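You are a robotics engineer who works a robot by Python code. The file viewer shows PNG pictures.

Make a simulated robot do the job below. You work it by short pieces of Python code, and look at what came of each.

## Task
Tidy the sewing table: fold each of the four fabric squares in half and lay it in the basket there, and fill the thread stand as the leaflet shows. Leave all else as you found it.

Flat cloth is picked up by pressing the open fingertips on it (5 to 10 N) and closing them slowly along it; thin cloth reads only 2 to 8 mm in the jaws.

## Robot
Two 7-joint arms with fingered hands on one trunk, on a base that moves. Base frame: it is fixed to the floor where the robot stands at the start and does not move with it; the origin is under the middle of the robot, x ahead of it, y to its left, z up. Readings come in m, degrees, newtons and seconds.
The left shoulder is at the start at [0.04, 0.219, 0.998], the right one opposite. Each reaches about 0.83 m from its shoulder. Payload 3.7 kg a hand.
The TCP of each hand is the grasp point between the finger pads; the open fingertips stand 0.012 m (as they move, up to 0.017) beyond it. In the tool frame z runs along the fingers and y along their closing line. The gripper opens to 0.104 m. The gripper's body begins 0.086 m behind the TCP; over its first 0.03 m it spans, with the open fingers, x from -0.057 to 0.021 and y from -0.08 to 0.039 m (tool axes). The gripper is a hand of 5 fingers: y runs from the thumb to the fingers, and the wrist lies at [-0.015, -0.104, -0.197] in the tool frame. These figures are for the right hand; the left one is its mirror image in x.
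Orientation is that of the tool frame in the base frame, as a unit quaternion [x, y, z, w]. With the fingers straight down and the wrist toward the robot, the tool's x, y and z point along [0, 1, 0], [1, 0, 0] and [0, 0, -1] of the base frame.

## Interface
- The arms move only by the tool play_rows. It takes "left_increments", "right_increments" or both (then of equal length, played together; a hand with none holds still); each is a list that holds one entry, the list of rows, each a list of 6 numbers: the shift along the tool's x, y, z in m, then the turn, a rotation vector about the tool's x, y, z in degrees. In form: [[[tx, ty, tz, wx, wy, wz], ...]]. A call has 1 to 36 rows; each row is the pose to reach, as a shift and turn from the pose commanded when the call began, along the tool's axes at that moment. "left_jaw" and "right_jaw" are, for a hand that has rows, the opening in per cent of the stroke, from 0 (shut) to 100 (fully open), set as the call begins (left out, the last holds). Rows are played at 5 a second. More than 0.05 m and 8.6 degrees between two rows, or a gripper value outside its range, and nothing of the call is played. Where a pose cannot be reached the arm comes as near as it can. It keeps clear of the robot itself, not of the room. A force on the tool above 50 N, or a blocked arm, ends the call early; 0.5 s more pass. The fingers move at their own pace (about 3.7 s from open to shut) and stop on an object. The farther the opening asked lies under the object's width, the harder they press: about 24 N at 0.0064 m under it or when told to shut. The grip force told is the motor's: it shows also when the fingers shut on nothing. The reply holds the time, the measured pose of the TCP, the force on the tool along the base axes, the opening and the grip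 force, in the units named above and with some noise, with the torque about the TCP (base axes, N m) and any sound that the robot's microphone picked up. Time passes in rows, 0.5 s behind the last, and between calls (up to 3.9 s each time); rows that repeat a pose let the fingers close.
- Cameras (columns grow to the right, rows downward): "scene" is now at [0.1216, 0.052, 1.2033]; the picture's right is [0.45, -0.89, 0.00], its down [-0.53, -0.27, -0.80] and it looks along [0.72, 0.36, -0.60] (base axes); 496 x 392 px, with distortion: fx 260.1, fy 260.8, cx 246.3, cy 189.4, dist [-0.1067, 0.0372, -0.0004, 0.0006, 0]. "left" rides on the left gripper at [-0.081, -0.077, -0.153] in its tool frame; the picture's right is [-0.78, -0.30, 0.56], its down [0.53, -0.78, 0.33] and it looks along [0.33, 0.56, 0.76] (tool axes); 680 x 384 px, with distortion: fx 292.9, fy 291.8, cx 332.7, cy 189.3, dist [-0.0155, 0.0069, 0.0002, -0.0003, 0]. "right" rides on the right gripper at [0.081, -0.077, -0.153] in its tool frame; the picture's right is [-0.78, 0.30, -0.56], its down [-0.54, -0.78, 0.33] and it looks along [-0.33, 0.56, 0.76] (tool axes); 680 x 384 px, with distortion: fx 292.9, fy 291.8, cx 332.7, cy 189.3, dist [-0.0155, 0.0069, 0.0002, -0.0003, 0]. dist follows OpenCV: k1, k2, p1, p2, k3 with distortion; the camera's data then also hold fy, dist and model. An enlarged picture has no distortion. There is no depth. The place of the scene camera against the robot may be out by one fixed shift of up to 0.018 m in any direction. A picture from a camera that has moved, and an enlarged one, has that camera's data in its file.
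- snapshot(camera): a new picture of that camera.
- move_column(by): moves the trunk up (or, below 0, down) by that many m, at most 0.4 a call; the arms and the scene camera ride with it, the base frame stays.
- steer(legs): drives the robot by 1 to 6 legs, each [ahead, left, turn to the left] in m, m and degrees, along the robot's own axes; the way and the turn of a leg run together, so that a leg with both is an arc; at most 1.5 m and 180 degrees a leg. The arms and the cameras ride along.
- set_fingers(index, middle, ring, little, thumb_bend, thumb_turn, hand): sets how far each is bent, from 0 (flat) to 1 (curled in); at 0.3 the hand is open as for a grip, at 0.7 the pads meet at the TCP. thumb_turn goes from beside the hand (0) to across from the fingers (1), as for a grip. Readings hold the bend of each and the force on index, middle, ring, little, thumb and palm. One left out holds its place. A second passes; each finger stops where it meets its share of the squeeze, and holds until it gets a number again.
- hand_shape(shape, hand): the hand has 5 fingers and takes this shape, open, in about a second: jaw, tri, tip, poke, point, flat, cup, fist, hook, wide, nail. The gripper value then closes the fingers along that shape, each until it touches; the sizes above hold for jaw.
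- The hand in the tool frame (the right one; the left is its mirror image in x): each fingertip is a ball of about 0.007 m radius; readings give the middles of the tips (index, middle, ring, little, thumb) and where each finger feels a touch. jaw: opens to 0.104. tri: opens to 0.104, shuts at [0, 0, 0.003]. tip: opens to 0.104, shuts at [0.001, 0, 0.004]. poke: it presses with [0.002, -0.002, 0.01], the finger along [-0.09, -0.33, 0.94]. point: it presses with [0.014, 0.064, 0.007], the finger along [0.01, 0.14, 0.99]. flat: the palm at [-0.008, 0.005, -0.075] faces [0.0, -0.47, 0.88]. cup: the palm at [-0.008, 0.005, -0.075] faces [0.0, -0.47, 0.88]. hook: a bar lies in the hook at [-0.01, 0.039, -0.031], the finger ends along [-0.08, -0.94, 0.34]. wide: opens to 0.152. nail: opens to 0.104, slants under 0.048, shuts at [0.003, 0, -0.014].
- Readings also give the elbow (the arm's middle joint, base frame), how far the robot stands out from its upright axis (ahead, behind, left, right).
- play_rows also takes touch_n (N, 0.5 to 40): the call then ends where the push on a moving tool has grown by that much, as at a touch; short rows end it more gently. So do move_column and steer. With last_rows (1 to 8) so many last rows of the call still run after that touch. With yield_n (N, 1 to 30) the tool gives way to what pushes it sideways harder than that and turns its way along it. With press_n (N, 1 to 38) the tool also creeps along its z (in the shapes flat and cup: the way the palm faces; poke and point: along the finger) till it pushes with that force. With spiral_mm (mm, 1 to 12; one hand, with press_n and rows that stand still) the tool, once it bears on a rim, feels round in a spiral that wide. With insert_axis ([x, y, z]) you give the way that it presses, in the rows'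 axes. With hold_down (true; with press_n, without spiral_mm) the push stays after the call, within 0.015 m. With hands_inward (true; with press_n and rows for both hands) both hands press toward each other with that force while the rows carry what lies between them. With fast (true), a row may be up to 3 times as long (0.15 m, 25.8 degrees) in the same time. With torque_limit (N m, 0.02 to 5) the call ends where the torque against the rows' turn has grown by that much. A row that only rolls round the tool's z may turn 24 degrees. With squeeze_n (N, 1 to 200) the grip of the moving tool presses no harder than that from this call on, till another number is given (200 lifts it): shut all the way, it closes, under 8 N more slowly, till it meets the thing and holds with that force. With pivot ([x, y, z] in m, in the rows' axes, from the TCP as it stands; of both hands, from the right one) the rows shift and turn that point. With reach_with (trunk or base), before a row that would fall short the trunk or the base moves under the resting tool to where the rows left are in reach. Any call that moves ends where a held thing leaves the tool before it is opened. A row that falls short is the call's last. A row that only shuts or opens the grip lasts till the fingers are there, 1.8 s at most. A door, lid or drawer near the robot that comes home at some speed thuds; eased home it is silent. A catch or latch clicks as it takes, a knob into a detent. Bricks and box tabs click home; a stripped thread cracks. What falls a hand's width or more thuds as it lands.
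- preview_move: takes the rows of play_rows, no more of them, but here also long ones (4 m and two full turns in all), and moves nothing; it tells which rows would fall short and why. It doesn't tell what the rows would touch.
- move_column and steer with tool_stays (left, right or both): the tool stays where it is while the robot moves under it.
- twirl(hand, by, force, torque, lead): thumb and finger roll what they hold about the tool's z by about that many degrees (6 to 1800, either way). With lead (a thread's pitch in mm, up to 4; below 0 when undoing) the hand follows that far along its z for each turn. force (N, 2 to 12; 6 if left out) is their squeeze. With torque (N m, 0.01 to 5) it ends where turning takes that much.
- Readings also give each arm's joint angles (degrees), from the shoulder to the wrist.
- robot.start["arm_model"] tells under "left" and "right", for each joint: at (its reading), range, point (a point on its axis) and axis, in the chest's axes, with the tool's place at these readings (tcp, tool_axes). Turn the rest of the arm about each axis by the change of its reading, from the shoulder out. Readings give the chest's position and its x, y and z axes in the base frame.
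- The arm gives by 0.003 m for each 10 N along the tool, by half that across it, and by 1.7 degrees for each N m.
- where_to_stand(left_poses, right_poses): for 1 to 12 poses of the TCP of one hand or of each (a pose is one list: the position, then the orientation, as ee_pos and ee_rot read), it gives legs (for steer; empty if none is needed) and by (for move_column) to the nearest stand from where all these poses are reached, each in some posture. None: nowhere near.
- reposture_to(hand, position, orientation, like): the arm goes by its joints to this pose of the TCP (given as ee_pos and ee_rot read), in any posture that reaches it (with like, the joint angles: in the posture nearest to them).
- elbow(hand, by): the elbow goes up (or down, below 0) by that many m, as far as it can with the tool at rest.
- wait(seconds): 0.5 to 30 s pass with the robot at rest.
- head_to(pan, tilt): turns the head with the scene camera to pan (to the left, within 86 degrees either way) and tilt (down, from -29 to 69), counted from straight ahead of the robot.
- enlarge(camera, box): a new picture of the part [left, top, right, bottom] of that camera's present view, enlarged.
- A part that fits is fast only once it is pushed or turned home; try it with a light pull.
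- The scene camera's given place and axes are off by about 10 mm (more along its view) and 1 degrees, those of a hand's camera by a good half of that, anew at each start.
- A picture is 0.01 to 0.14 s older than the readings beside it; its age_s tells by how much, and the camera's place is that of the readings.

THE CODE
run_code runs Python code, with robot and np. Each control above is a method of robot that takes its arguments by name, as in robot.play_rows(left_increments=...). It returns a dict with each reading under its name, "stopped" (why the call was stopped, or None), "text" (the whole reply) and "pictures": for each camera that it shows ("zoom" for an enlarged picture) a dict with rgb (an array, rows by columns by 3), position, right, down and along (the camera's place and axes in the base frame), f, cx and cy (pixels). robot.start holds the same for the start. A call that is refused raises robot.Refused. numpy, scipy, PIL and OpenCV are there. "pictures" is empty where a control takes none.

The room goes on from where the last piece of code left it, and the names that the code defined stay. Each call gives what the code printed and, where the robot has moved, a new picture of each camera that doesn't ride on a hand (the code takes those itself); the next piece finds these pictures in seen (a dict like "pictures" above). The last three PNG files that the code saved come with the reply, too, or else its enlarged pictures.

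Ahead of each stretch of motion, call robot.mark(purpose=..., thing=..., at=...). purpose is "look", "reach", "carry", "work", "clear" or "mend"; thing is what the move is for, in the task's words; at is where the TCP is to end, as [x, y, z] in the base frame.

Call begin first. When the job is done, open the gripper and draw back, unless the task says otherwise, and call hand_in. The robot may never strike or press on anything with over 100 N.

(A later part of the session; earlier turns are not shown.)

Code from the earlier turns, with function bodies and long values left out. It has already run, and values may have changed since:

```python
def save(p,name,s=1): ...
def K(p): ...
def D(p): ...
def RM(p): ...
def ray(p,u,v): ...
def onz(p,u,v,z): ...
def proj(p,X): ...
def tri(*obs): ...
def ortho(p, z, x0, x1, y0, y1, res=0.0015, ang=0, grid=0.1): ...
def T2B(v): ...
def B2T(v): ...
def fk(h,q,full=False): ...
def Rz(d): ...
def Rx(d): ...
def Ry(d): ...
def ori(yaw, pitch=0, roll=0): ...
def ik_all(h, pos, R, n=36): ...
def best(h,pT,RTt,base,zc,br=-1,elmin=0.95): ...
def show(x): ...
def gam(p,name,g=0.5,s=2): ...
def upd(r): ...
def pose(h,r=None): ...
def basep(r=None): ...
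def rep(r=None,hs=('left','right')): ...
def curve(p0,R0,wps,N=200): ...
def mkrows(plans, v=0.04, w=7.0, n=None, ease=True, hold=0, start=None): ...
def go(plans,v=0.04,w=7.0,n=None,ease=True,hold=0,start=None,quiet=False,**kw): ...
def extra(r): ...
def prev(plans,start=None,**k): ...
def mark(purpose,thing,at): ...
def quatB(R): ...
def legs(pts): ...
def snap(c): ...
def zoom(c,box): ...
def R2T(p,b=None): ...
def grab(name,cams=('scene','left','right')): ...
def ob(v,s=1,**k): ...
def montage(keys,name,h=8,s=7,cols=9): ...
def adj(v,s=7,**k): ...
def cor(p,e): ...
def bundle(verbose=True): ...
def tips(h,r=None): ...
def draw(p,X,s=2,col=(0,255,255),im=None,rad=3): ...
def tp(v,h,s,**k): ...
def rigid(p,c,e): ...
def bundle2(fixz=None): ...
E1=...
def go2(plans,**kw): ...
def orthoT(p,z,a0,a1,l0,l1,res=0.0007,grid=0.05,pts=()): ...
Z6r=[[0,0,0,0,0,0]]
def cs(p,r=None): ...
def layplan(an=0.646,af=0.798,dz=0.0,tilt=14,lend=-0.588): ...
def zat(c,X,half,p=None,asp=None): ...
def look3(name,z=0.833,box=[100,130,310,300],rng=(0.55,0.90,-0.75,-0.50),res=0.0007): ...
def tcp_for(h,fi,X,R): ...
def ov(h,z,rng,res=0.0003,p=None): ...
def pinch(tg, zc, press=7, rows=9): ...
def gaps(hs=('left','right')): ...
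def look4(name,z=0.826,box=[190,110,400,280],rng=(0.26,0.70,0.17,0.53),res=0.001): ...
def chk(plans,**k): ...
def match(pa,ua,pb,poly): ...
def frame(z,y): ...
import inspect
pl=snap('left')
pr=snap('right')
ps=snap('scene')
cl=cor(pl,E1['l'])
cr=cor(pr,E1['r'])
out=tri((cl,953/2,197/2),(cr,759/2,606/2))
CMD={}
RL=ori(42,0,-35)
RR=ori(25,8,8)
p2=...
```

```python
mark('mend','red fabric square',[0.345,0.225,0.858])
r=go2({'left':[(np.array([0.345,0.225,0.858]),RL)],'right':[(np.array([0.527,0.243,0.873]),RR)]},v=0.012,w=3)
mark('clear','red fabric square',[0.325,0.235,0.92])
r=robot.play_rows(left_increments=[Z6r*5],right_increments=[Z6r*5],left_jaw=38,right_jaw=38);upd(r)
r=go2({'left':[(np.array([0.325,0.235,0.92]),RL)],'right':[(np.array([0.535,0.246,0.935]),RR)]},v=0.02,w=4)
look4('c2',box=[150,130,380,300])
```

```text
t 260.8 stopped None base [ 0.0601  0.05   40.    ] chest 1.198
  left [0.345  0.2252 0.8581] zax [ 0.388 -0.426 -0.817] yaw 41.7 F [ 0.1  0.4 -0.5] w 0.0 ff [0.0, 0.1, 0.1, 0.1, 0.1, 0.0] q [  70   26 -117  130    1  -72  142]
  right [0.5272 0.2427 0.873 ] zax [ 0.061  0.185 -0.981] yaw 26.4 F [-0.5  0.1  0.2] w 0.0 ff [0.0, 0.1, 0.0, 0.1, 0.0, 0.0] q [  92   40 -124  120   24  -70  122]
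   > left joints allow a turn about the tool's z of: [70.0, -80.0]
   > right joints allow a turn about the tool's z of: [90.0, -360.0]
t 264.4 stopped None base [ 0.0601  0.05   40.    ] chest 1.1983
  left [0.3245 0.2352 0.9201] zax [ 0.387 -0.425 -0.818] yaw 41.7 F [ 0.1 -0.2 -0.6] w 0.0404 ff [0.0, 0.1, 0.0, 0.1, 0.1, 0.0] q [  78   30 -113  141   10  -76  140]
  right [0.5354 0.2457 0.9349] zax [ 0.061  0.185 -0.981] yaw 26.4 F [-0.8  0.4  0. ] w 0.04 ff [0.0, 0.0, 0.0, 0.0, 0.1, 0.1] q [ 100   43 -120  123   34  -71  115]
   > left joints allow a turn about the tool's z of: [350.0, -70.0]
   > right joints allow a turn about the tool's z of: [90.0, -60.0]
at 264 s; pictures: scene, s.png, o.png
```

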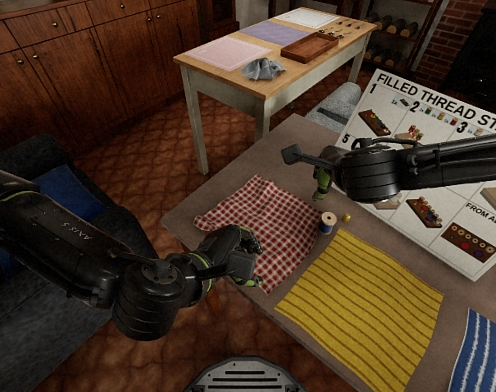

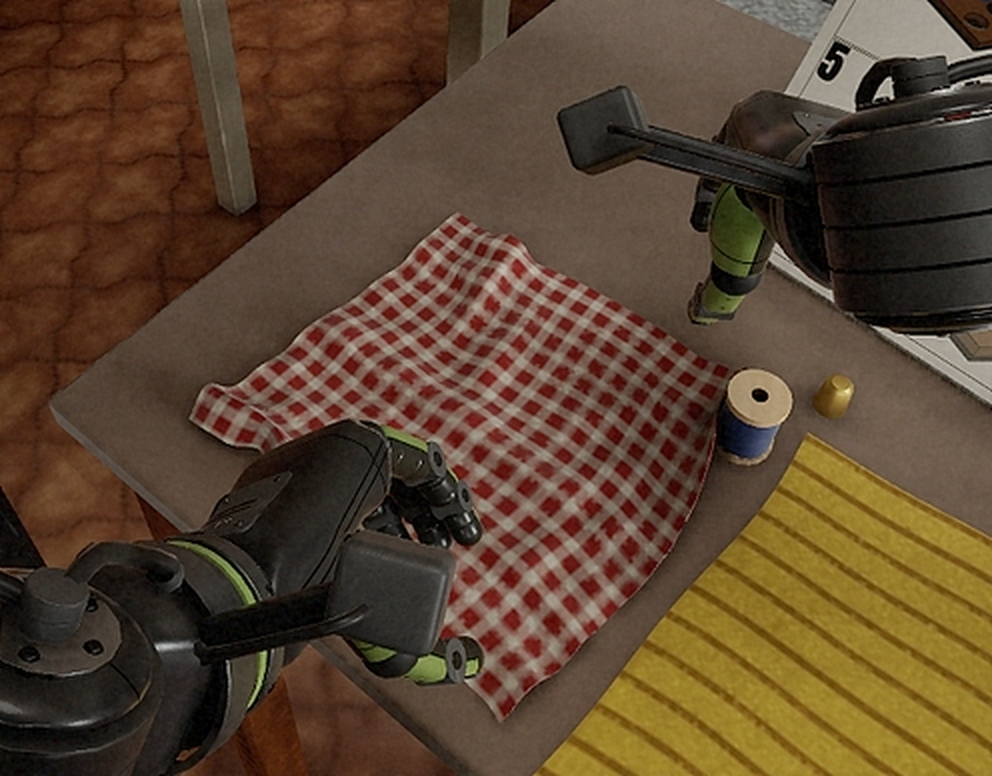

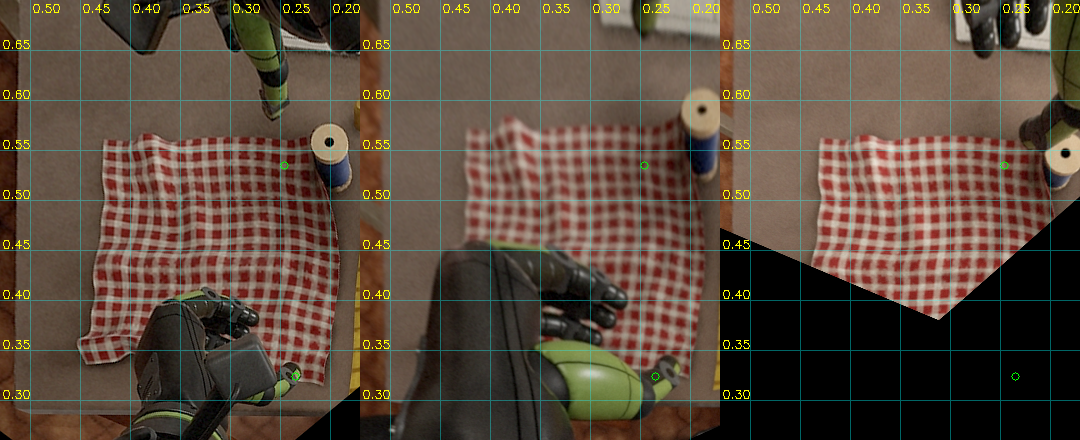

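```python
p2={'left':[(np.array([0.31,0.27,0.96]),ori(10,0,-15)),(np.array([0.32,0.32,0.96]),ori(-45)),(np.array([0.35,0.325,0.92]),ori(-90))],
    'right':[(np.array([0.54,0.27,0.96]),ori(45,4,4)),(np.array([0.535,0.295,0.955]),ori(68)),(np.array([0.52,0.31,0.92]),ori(90))]}
chk(p2)
mark('reach','red fabric square',[0.35,0.325,0.92])
r=go2(p2,v=0.03,w=7,left_jaw=40,right_jaw=40)
look4('c3',box=[150,130,380,300])
```

```text
t 269.9 stopped None base [ 0.0601  0.05   40.    ] chest 1.1988
  left [0.3498 0.325  0.9201] zax [ 0.002 -0.005 -1.   ] yaw -89.9 F [ 0.4  0.4 -0.1] w 0.0424 ff [0.0, 0.0, 0.0, 0.0, 0.0, 0.1] q [  92   26 -107   91  130  -62  -81]
  right [0.5196 0.3093 0.9204] zax [-0.001  0.003 -1.   ] yaw 90.3 F [-0.2  0.7  0.1] w 0.0416 ff [0.0, 0.0, 0.0, 0.0, 0.0, 0.1] q [ 101   38 -121   99   86  -28   14]
   > left joints allow a turn about the tool's z of: [120.0, -50.0]
   > right joints allow a turn about the tool's z of: [0.0, 0.0]
at 270 s; pictures: scene, s.png, o.png
```

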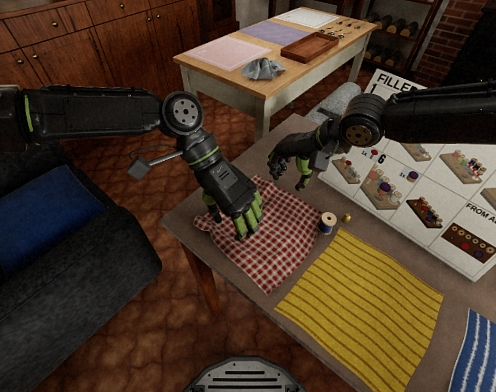

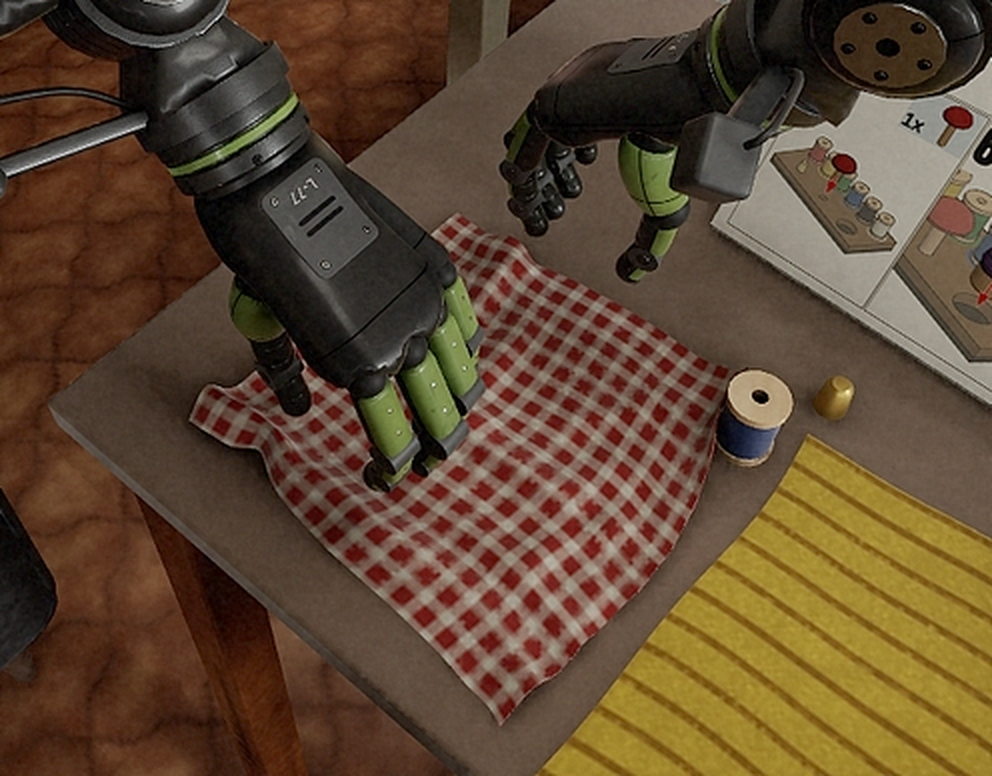

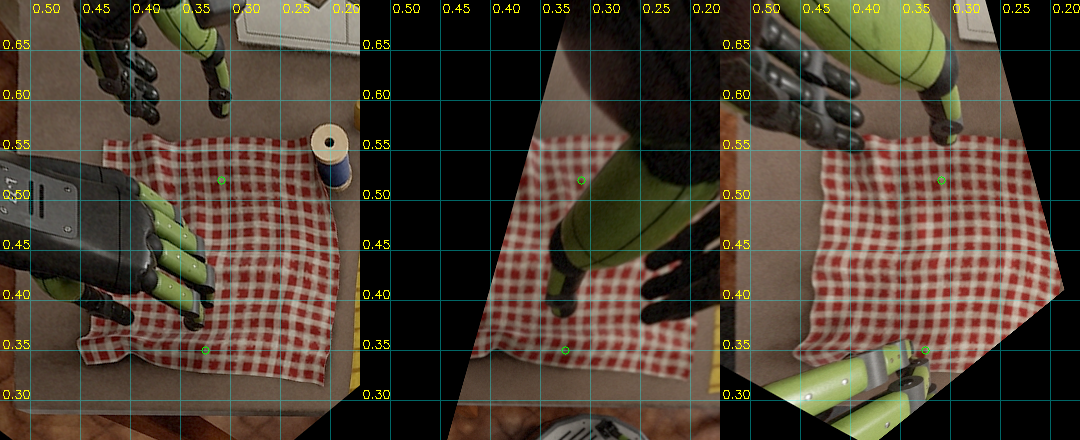

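```python
from PIL import Image
def orth_zoom(cam,rng,z=0.826,res=0.0003,grid=0.02,pts=()):
    a0,a1,l0,l1=rng
    p=snap(cam)
    pc=cs(p) if cam=='scene' else cor(p,E1[cam[0]])
    uv=np.array([proj(pc,T2B(np.array([a,l,z]))) for a in (a0,a1) for l in (l0,l1)])[:,:2]
    H,W=p['rgb'].shape[:2]
    box=[int(max(0,uv[:,0].min()-4)),int(max(0,uv[:,1].min()-4)),int(min(W,uv[:,0].max()+4)),int(min(H,uv[:,1].max()+4))]
    q=zoom(cam,box)
    qc=cs(q) if cam=='scene' else cor(q,E1[cam[0]])
    return orthoT(qc,z,a0,a1,l0,l1,res,grid,pts)
o1=orth_zoom('scene',(0.30,0.59,0.17,0.47),res=0.0003,grid=0.05)
print(type(o1))
def sv(o,n):
    (o if hasattr(o,'save') else Image.fromarray(o)).save(n)
sv(o1,'o1.png')
o2=orth_zoom('right',(0.30,0.59,0.17,0.47),res=0.0003,grid=0.05);sv(o2,'o2.png')
o3=orth_zoom('left',(0.30,0.45,0.17,0.47),res=0.0003,grid=0.05);sv(o3,'o3.png')
```

```text
Traceback (most recent call last):
  File "code84", line 13, in <module>
    o1=orth_zoom('scene',(0.30,0.59,0.17,0.47),res=0.0003,grid=0.05)
  File "code84", line 9, in orth_zoom
    box=[int(max(0,uv[:,0].min()-4)),int(max(0,uv[:,1].min()-4)),int(min(W,uv[:,0].max()+4)),int(min(H,uv[:,1].max()+4))]
                                               ~~^^^^^
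IndexError: index 1 is out of bounds for axis 1 with size 1
at 270 s; pictures: none, as the robot has not moved
```

```python
def orth_zoom(cam,rng,z=0.826,res=0.0003,grid=0.02,pts=()):
    a0,a1,l0,l1=rng
    p=snap(cam)
    pc=cs(p) if cam=='scene' else cor(p,E1[cam[0]])
    uv=np.array([np.ravel(proj(pc,T2B(np.array([a,l,z]))))[:2] for a in (a0,a1) for l in (l0,l1)])
    H,W=p['rgb'].shape[:2]
    box=[int(max(0,uv[:,0].min()-4)),int(max(0,uv[:,1].min()-4)),int(min(W,uv[:,0].max()+4)),int(min(H,uv[:,1].max()+4))]
    q=zoom(cam,box)
    qc=cs(q) if cam=='scene' else cor(q,E1[cam[0]])
    return orthoT(qc,z,a0,a1,l0,l1,res,grid,pts)
def sv(o,n):
    (o if hasattr(o,'save') else Image.fromarray(o)).save(n)
o1=orth_zoom('scene',(0.30,0.59,0.17,0.47),res=0.0003,grid=0.05)
sv(o1,'o1.png')
o2=orth_zoom('right',(0.30,0.59,0.17,0.47),res=0.0003,grid=0.05);sv(o2,'o2.png')
o3=orth_zoom('left',(0.30,0.45,0.17,0.47),res=0.0003,grid=0.05);sv(o3,'o3.png')
```

```text
at 270 s; pictures: o1.png, o2.png, o3.png
```

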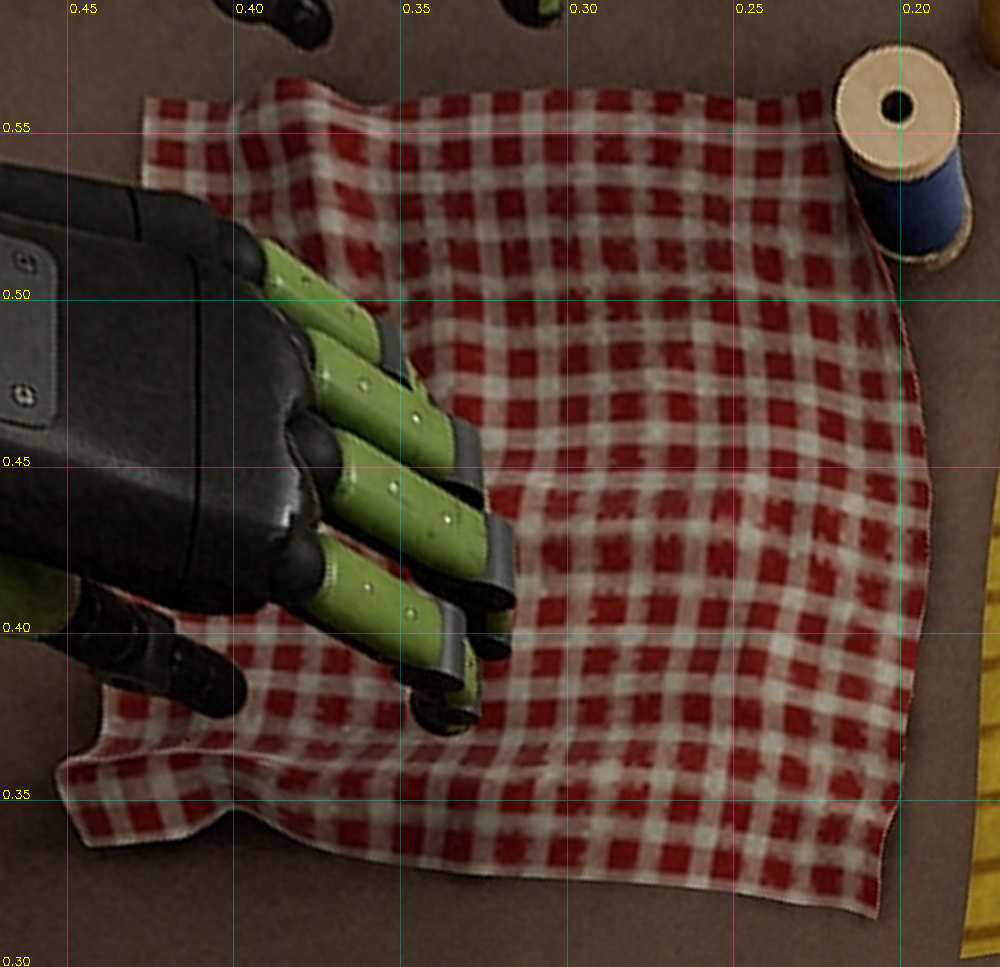

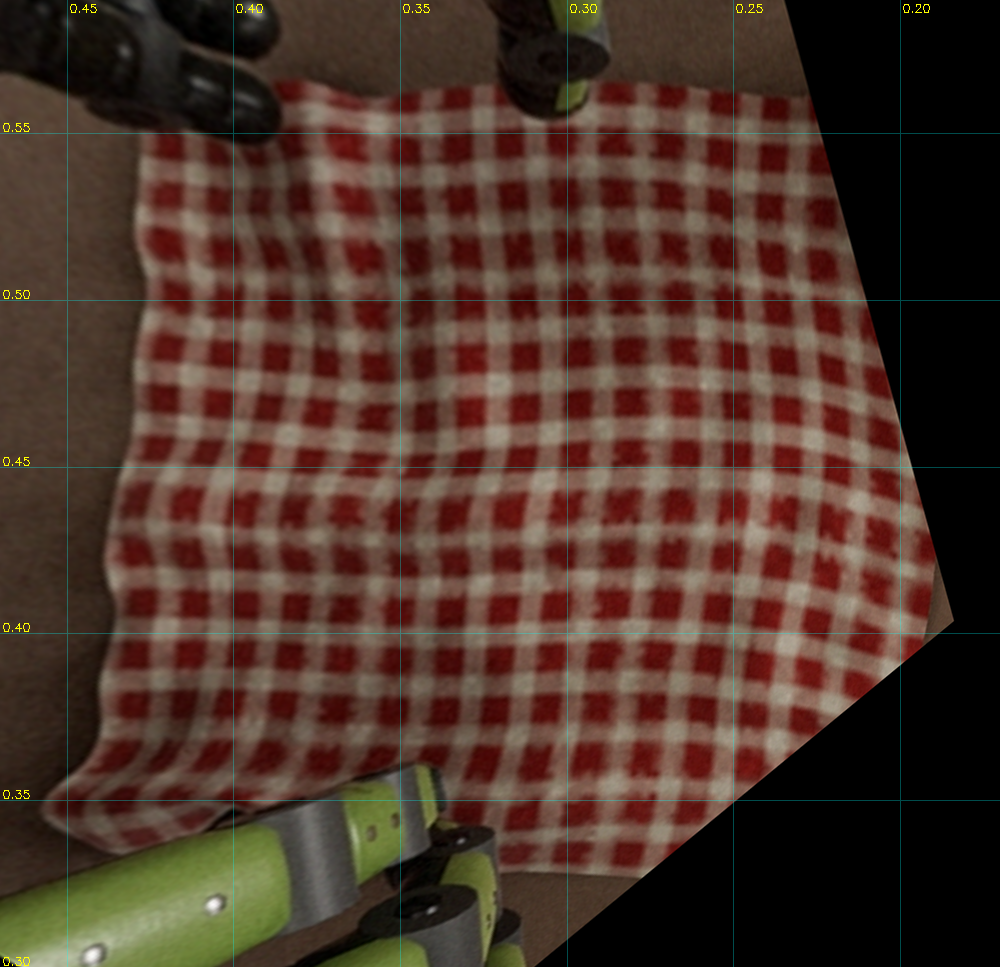

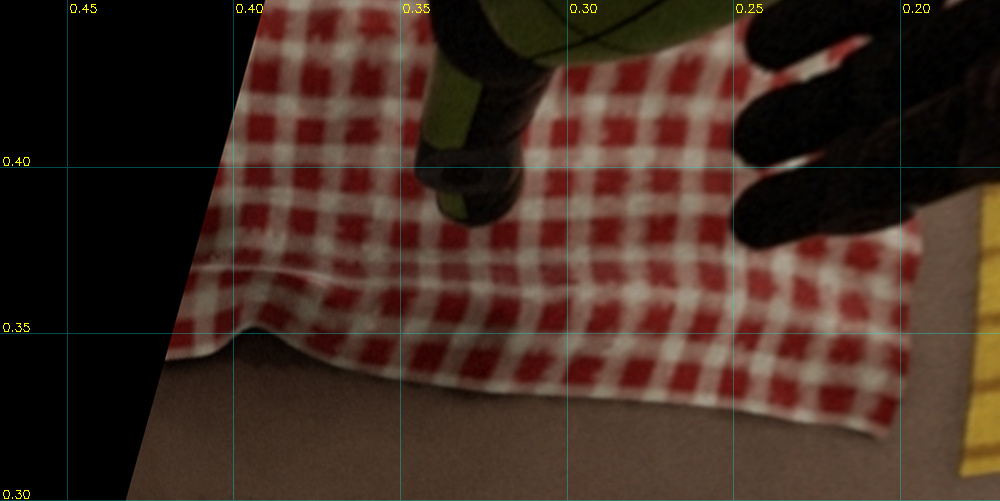

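```python
import dis
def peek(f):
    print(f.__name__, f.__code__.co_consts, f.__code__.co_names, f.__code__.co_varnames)
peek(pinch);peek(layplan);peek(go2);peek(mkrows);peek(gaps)
dis.dis(pinch)
```

```text
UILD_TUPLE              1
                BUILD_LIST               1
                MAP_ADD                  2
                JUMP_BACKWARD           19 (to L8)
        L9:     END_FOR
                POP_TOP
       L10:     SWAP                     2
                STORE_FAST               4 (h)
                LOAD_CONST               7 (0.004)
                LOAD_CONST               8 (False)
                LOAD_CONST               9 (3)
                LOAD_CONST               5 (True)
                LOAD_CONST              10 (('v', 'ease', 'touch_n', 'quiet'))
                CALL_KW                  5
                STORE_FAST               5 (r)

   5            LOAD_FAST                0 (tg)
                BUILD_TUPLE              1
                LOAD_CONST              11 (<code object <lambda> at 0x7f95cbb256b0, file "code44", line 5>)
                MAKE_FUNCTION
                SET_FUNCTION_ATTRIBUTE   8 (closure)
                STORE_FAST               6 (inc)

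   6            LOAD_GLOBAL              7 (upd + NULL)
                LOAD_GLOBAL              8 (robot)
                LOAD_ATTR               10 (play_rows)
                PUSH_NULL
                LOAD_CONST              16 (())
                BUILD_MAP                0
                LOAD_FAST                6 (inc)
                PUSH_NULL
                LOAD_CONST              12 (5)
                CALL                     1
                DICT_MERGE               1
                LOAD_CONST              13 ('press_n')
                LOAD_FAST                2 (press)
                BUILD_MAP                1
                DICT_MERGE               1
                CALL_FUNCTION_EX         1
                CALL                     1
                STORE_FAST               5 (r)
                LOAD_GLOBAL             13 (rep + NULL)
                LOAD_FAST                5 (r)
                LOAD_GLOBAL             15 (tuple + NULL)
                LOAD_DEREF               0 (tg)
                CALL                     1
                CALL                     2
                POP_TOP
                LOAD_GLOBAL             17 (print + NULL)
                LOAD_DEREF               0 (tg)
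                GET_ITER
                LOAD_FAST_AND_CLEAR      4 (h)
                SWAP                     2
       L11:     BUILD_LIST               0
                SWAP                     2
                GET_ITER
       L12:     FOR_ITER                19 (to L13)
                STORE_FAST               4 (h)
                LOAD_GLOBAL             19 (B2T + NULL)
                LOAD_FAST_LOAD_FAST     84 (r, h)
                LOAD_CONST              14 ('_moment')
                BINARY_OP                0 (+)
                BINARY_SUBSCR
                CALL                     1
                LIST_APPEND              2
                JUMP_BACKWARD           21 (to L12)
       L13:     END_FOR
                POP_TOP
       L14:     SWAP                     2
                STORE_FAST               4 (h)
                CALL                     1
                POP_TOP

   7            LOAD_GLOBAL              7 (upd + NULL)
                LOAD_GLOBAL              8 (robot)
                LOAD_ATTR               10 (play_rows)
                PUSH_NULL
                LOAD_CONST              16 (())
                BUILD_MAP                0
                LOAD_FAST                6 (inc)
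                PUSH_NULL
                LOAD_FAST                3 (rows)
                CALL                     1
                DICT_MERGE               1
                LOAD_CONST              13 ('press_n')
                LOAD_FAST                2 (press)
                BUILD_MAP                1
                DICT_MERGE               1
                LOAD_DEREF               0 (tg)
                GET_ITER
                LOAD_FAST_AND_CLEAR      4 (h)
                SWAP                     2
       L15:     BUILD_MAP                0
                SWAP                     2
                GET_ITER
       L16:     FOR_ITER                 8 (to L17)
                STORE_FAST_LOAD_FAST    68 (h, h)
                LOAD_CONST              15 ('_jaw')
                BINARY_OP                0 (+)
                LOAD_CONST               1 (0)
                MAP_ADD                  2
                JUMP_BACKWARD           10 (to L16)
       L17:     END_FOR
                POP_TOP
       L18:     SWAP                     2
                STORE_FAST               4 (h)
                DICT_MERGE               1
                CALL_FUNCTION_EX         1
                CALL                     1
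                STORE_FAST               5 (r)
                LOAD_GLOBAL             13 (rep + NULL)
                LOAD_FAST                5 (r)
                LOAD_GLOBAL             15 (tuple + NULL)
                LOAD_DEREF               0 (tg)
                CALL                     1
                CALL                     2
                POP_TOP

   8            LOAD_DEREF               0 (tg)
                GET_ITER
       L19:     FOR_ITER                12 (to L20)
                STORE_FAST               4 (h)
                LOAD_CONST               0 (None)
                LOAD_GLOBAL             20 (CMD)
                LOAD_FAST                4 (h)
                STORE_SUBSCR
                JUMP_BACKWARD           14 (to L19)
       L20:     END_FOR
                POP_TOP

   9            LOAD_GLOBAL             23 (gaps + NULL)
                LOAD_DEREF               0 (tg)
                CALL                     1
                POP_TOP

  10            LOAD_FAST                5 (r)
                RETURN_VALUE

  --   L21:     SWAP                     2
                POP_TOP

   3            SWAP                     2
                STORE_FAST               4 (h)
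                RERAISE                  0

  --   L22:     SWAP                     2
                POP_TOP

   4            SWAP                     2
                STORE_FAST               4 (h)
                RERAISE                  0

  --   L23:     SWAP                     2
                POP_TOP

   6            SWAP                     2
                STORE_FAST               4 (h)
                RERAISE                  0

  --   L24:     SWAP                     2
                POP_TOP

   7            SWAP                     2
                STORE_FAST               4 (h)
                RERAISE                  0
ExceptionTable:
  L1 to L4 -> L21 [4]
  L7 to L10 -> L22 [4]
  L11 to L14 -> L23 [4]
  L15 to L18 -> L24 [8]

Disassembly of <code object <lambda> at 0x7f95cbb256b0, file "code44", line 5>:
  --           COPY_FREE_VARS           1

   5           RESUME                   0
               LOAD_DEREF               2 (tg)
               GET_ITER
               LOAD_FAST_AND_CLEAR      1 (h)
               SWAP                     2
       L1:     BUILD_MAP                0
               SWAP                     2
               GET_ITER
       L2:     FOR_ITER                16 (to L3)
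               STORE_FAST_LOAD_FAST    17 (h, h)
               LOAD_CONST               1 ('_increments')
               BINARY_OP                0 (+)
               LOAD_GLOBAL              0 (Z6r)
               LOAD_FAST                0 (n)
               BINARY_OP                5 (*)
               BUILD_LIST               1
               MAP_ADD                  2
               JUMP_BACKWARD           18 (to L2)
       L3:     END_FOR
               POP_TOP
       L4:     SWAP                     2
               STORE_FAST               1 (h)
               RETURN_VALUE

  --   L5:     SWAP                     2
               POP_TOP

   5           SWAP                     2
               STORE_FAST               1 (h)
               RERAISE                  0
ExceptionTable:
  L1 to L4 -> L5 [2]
at 270 s; pictures: none, as the robot has not moved
```

```python
def still(n,hs=('left','right'),**kw):
    r=robot.play_rows(**{h+'_increments':[Z6r*n] for h in hs},**kw);upd(r)
    if 'press_n' in kw:
        for h in hs: CMD[h]=None
    return r
RN=ori(-94);RF=ori(90)
mark('reach','red fabric square',[0.354,0.319,0.84])
r=go2({'left':[(np.array([0.354,0.319,0.848]),RN)],'right':[(np.array([0.5225,0.308,0.848]),RF)]},v=0.025,w=4)
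for h in ('left','right'):
    print(h,np.round([B2T(x) for x in tips(h)],4).tolist())
def tp(h): return [tuple(B2T(x)[:2]) for x in tips(h)]
o2=orth_zoom('right',(0.45,0.59,0.20,0.44),res=0.0003,grid=0.05,pts=tp('right'));sv(o2,'o2.png')
o3=orth_zoom('left',(0.30,0.44,0.19,0.43),res=0.0003,grid=0.05,pts=tp('left'));sv(o3,'o3.png')
o1=orth_zoom('scene',(0.30,0.59,0.17,0.47),res=0.0004,grid=0.05,pts=tp('left')+tp('right'));sv(o1,'o1.png')
```

```text
t 271.4 stopped None base [ 0.0601  0.05   40.    ] chest 1.1984
  left [0.3533 0.3189 0.8482] zax [ 0.004 -0.002 -1.   ] yaw -94.1 F [ 0.4  0.3 -0.1] w 0.0424 ff [0.1, 0.0, 0.0, 0.1, 0.1, 0.1] q [  84   22 -110   84  127  -60  -89]
  right [0.5222 0.3072 0.8483] zax [-0.001  0.003 -1.   ] yaw 90.3 F [-0.5 -0.2  0.2] w 0.0416 ff [0.0, 0.1, 0.1, 0.0, 0.0, 0.0] q [  93   35 -123   94   78  -22   17]
   > left joints allow a turn about the tool's z of: [120.0, -50.0]
   > right joints allow a turn about the tool's z of: [0.0, 0.0]
left [[0.3457, 0.292, 0.8447], [0.3625, 0.2903, 0.8443], [0.379, 0.2888, 0.8481], [0.3946, 0.2866, 0.86], [0.3552, 0.3472, 0.8452]]
right [[0.5161, 0.3355, 0.8447], [0.5337, 0.3349, 0.8439], [0.5499, 0.3357, 0.8471], [0.5657, 0.3379, 0.8603], [0.5228, 0.2785, 0.8451]]
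at 271 s; pictures: scene, o2.png, o3.png, o1.png
```

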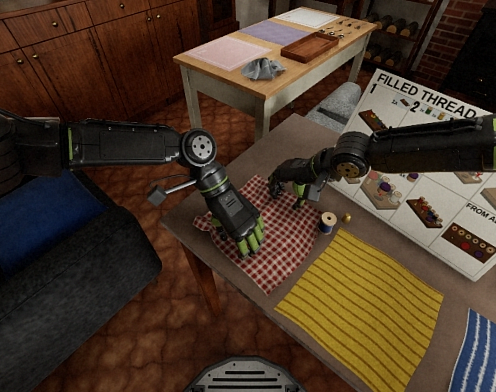

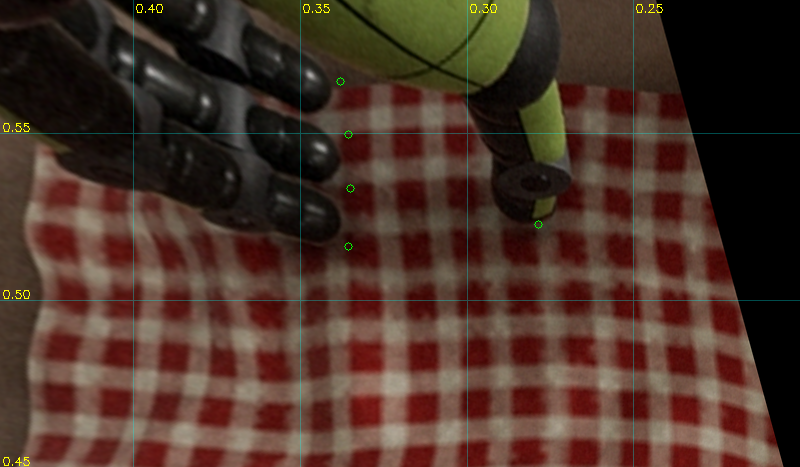

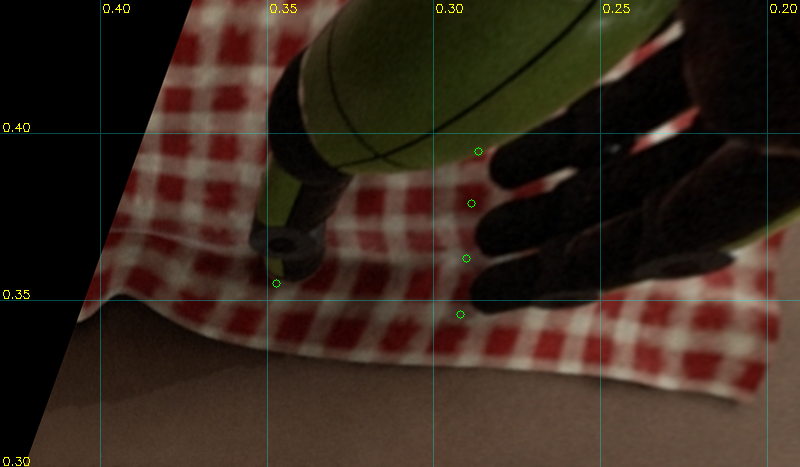

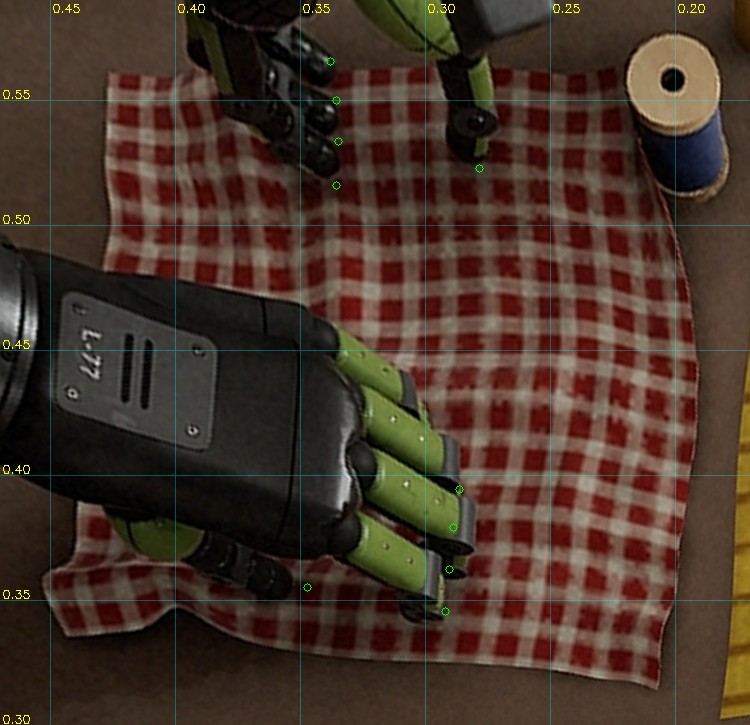

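```python
mark('work','red fabric square',[0.354,0.319,0.836])
r=go2({'left':[(np.array([0.354,0.319,0.8375]),RN)],'right':[(np.array([0.5225,0.3075,0.8375]),RF)]},v=0.004,ease=False,touch_n=3,quiet=True)
r=still(5,press_n=7);rep(r)
r=still(9,press_n=7,left_jaw=0,right_jaw=0);rep(r)
gaps()
o2=orth_zoom('right',(0.45,0.59,0.20,0.44),res=0.0003,grid=0.05,pts=tp('right'));sv(o2,'o2.png')
o3=orth_zoom('left',(0.30,0.44,0.19,0.43),res=0.0003,grid=0.05,pts=tp('left'));sv(o3,'o3.png')
o1=orth_zoom('scene',(0.30,0.59,0.17,0.47),res=0.0004,grid=0.05,pts=tp('left')+tp('right'));sv(o1,'o1.png')
```

```text
t 273.8 stopped None base [ 0.0601  0.05   40.    ] chest 1.1982
  left [0.3541 0.3191 0.8365] zax [ 0.004 -0.    -1.   ] yaw -94.0 F [-0.2  0.7  8.6] w 0.0408 ff [0.0, 0.0, 0.1, 0.0, 0.5, 0.0] q [  82   21 -110   82  126  -60  -90]
  right [0.5223 0.3079 0.8353] zax [ 0.001  0.006 -1.   ] yaw 90.3 F [-0.6  0.1  7. ] w 0.0416 ff [0.0, 0.0, 0.0, 0.2, 0.0, 0.0] q [  91   35 -123   92   77  -20   17]
t 277.9 stopped None base [ 0.0601  0.05   40.    ] chest 1.1982
  left [0.3548 0.3194 0.8352] zax [ 0.006 -0.001 -1.   ] yaw -94.1 F [0.5 1.5 8.1] w 0.0 ff [0.0, 0.0, 0.1, 0.1, 0.1, 0.0] q [  82   21 -110   82  126  -60  -90]
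  right [0.5224 0.3073 0.8344] zax [ 0.003  0.005 -1.   ] yaw 90.3 F [ 0.6 -1.4  7. ] w 0.0 ff [0.1, 0.1, 0.0, 0.0, 0.2, 0.1] q [  91   35 -123   92   76  -21   18]
left gaps [0.0141 0.0154] [[-0.0075, 0.001, 0.0041], [0.0113, -0.0029, 0.0017], [-0.0015, -0.0115, 0.0016]] [0.0, 0.0, 0.1, 0.1, 0.1, 0.0]
right gaps [0.0142 0.0172] [[0.0057, -0.001, 0.0031], [-0.0112, -0.0016, 0.0028], [0.0005, -0.0141, 0.001]] [0.1, 0.1, 0.0, 0.0, 0.2, 0.1]
at 278 s; pictures: scene, o2.png, o3.png, o1.png
```

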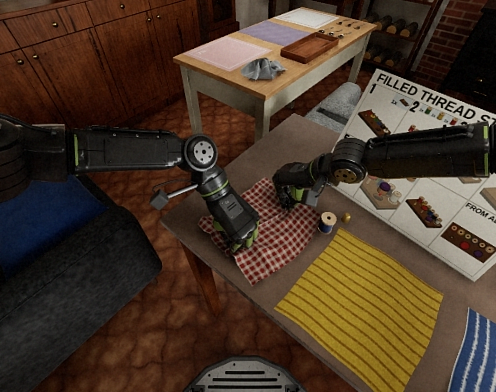

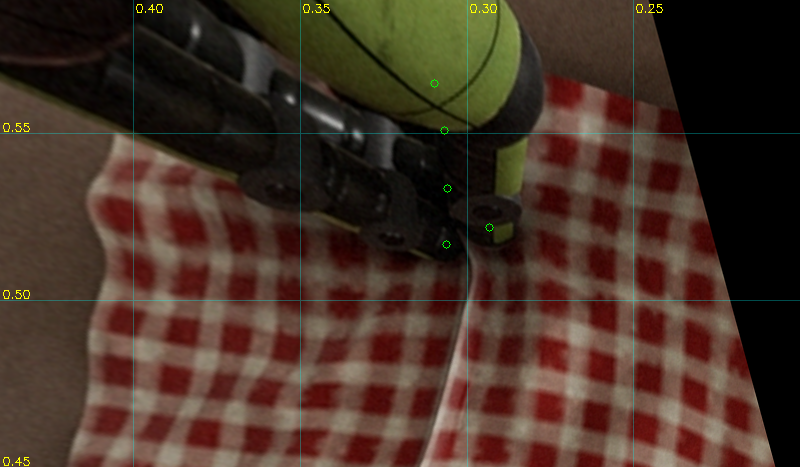

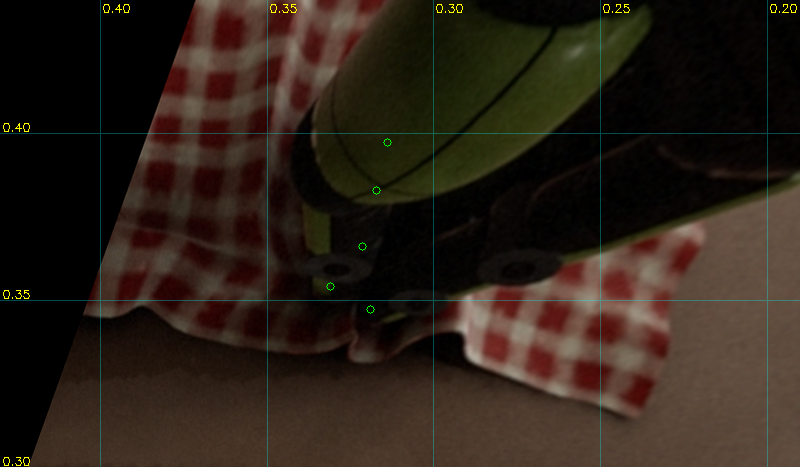

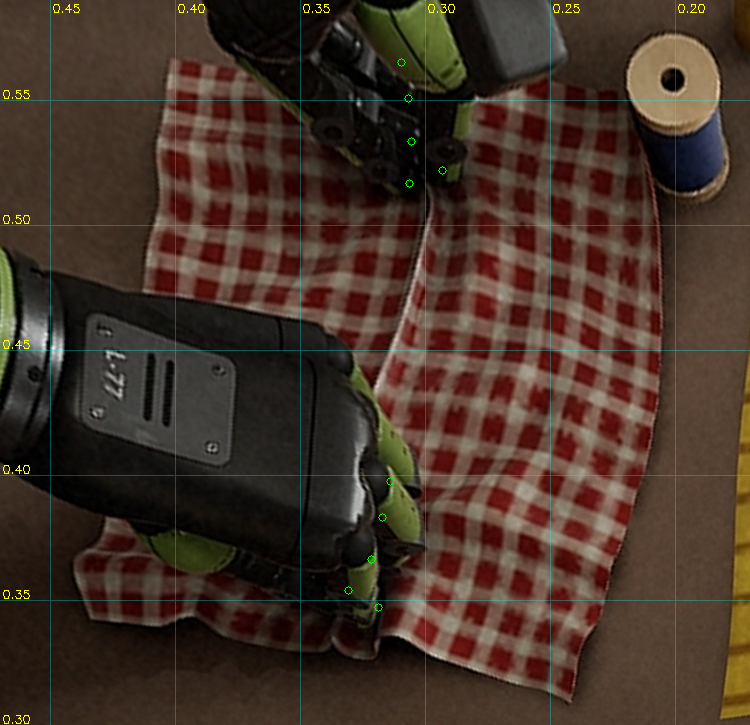

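```python
mark('work','red fabric square',[0.352,0.31,1.03])
RN0=ori(-90)
pl_={'left':[(np.array([0.353,0.318,0.87]),RN),(np.array([0.350,0.312,0.93]),ori(-92)),(np.array([0.348,0.305,1.02]),RN0)],
     'right':[(np.array([0.523,0.308,0.87]),RF),(np.array([0.524,0.311,0.93]),RF),(np.array([0.524,0.316,1.02]),RF)]}
chk(pl_)
r=go2(pl_,v=0.015,w=3,hold=3)
gaps()
q=zoom('scene',[150,100,380,300]);gam(q,'s.png',0.7,1)
gam(snap('left'),'l.png',0.6,2);gam(snap('right'),'r.png',0.6,2)
```

```text
t 281.6 stopped None base [ 0.0601  0.05   40.    ] chest 1.1983
  left [0.3479 0.3046 1.0159] zax [-0.004  0.004 -1.   ] yaw -90.0 F [ 0.7  0.3 -0.3] w 0.0 ff [0.0, 0.0, 0.0, 0.0, 0.1, 0.1] q [ 101   26 -102   95  134  -68  -72]
  right [0.5242 0.316  1.0161] zax [-0.005 -0.002 -1.   ] yaw 90.2 F [-0.5  0.4  0.1] w 0.0 ff [0.0, 0.0, 0.1, 0.0, 0.0, 0.0] q [ 110   39 -114   98  100  -40    6]
   > left joints allow a turn about the tool's z of: [130.0, -60.0]
   > right joints allow a turn about the tool's z of: [190.0, -120.0]
left gaps [0.0131 0.0144] [[-0.0075, 0.001, 0.0041], [0.0113, -0.0029, 0.0017], [-0.0011, -0.0102, 0.0016]] [0.0, 0.0, 0.0, 0.0, 0.1, 0.1]
right gaps [0.0136 0.0152] [[0.0057, 0.0009, 0.0029], [-0.0104, -0.0026, 0.0029], [0.0015, -0.012, 0.0014]] [0.0, 0.0, 0.1, 0.0, 0.0, 0.0]
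at 283 s; pictures: scene, s.png, l.png, r.png
```

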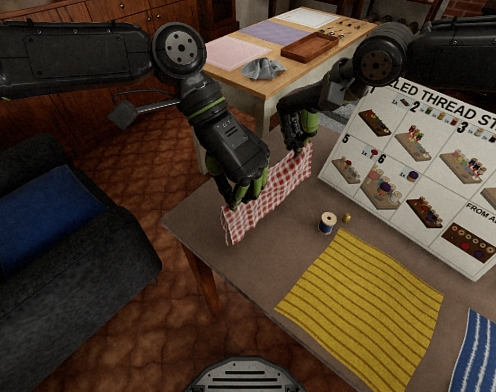

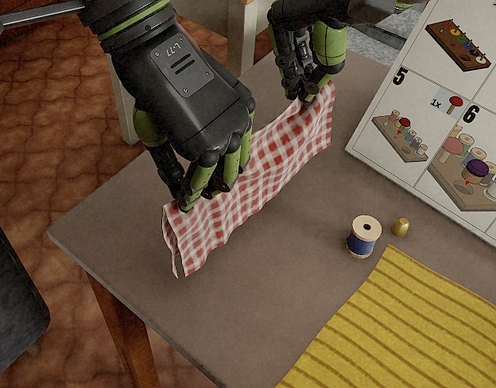

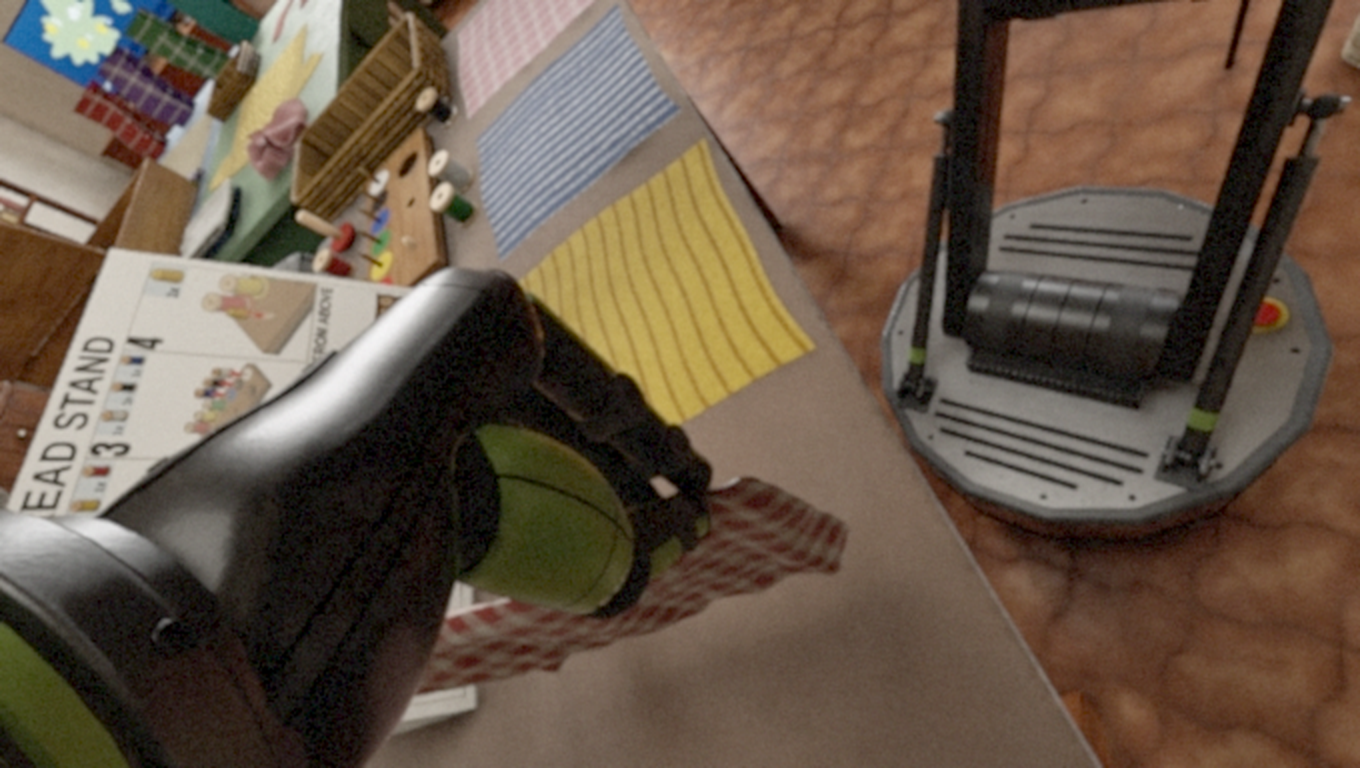

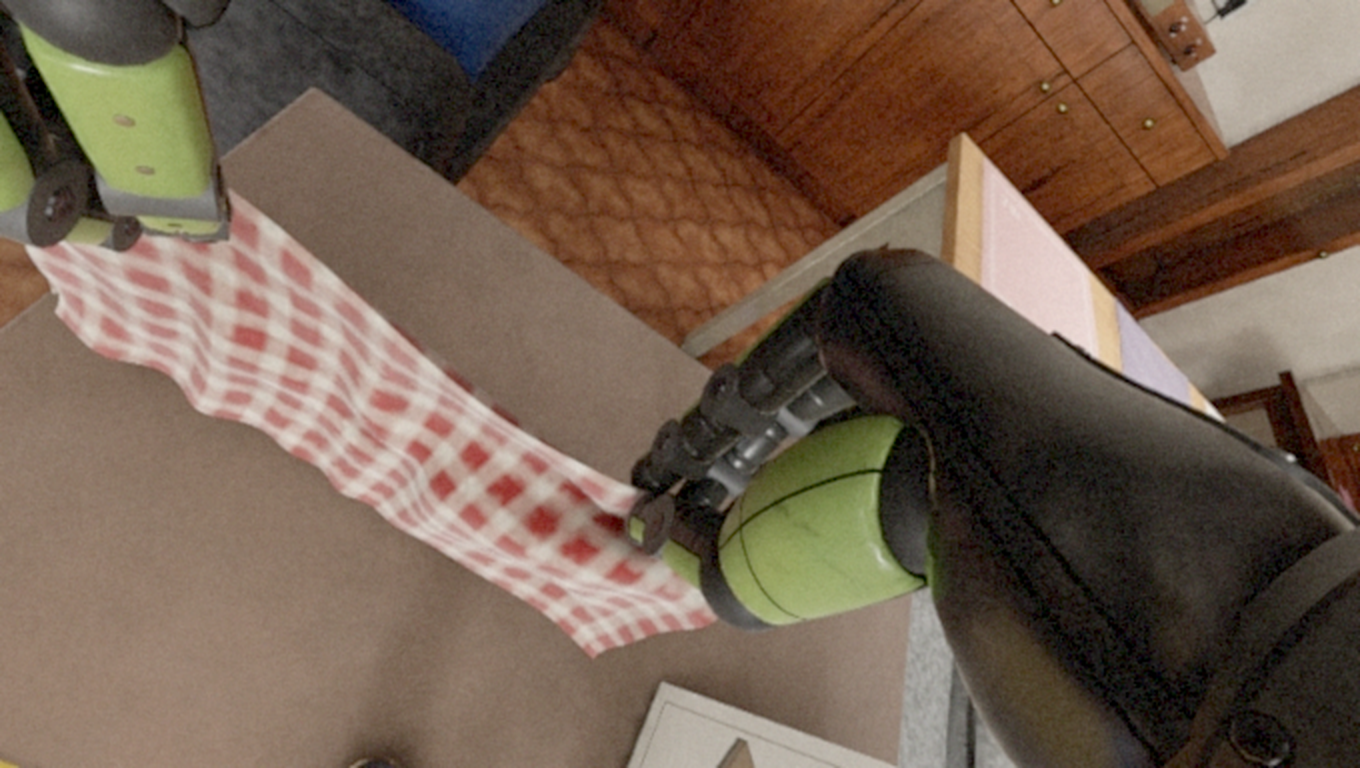

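```python
q=zoom('scene',[205,190,275,255]);gam(q,'s1.png',0.7,2);Q1=q
q=zoom('scene',[255,130,335,205]);gam(q,'s2.png',0.7,2);Q2=q
q=zoom('left',[340,215,440,305]);gam(q,'l.png',0.6,1.5)
```

```text
at 287 s; pictures: s1.png, s2.png, l.png
```

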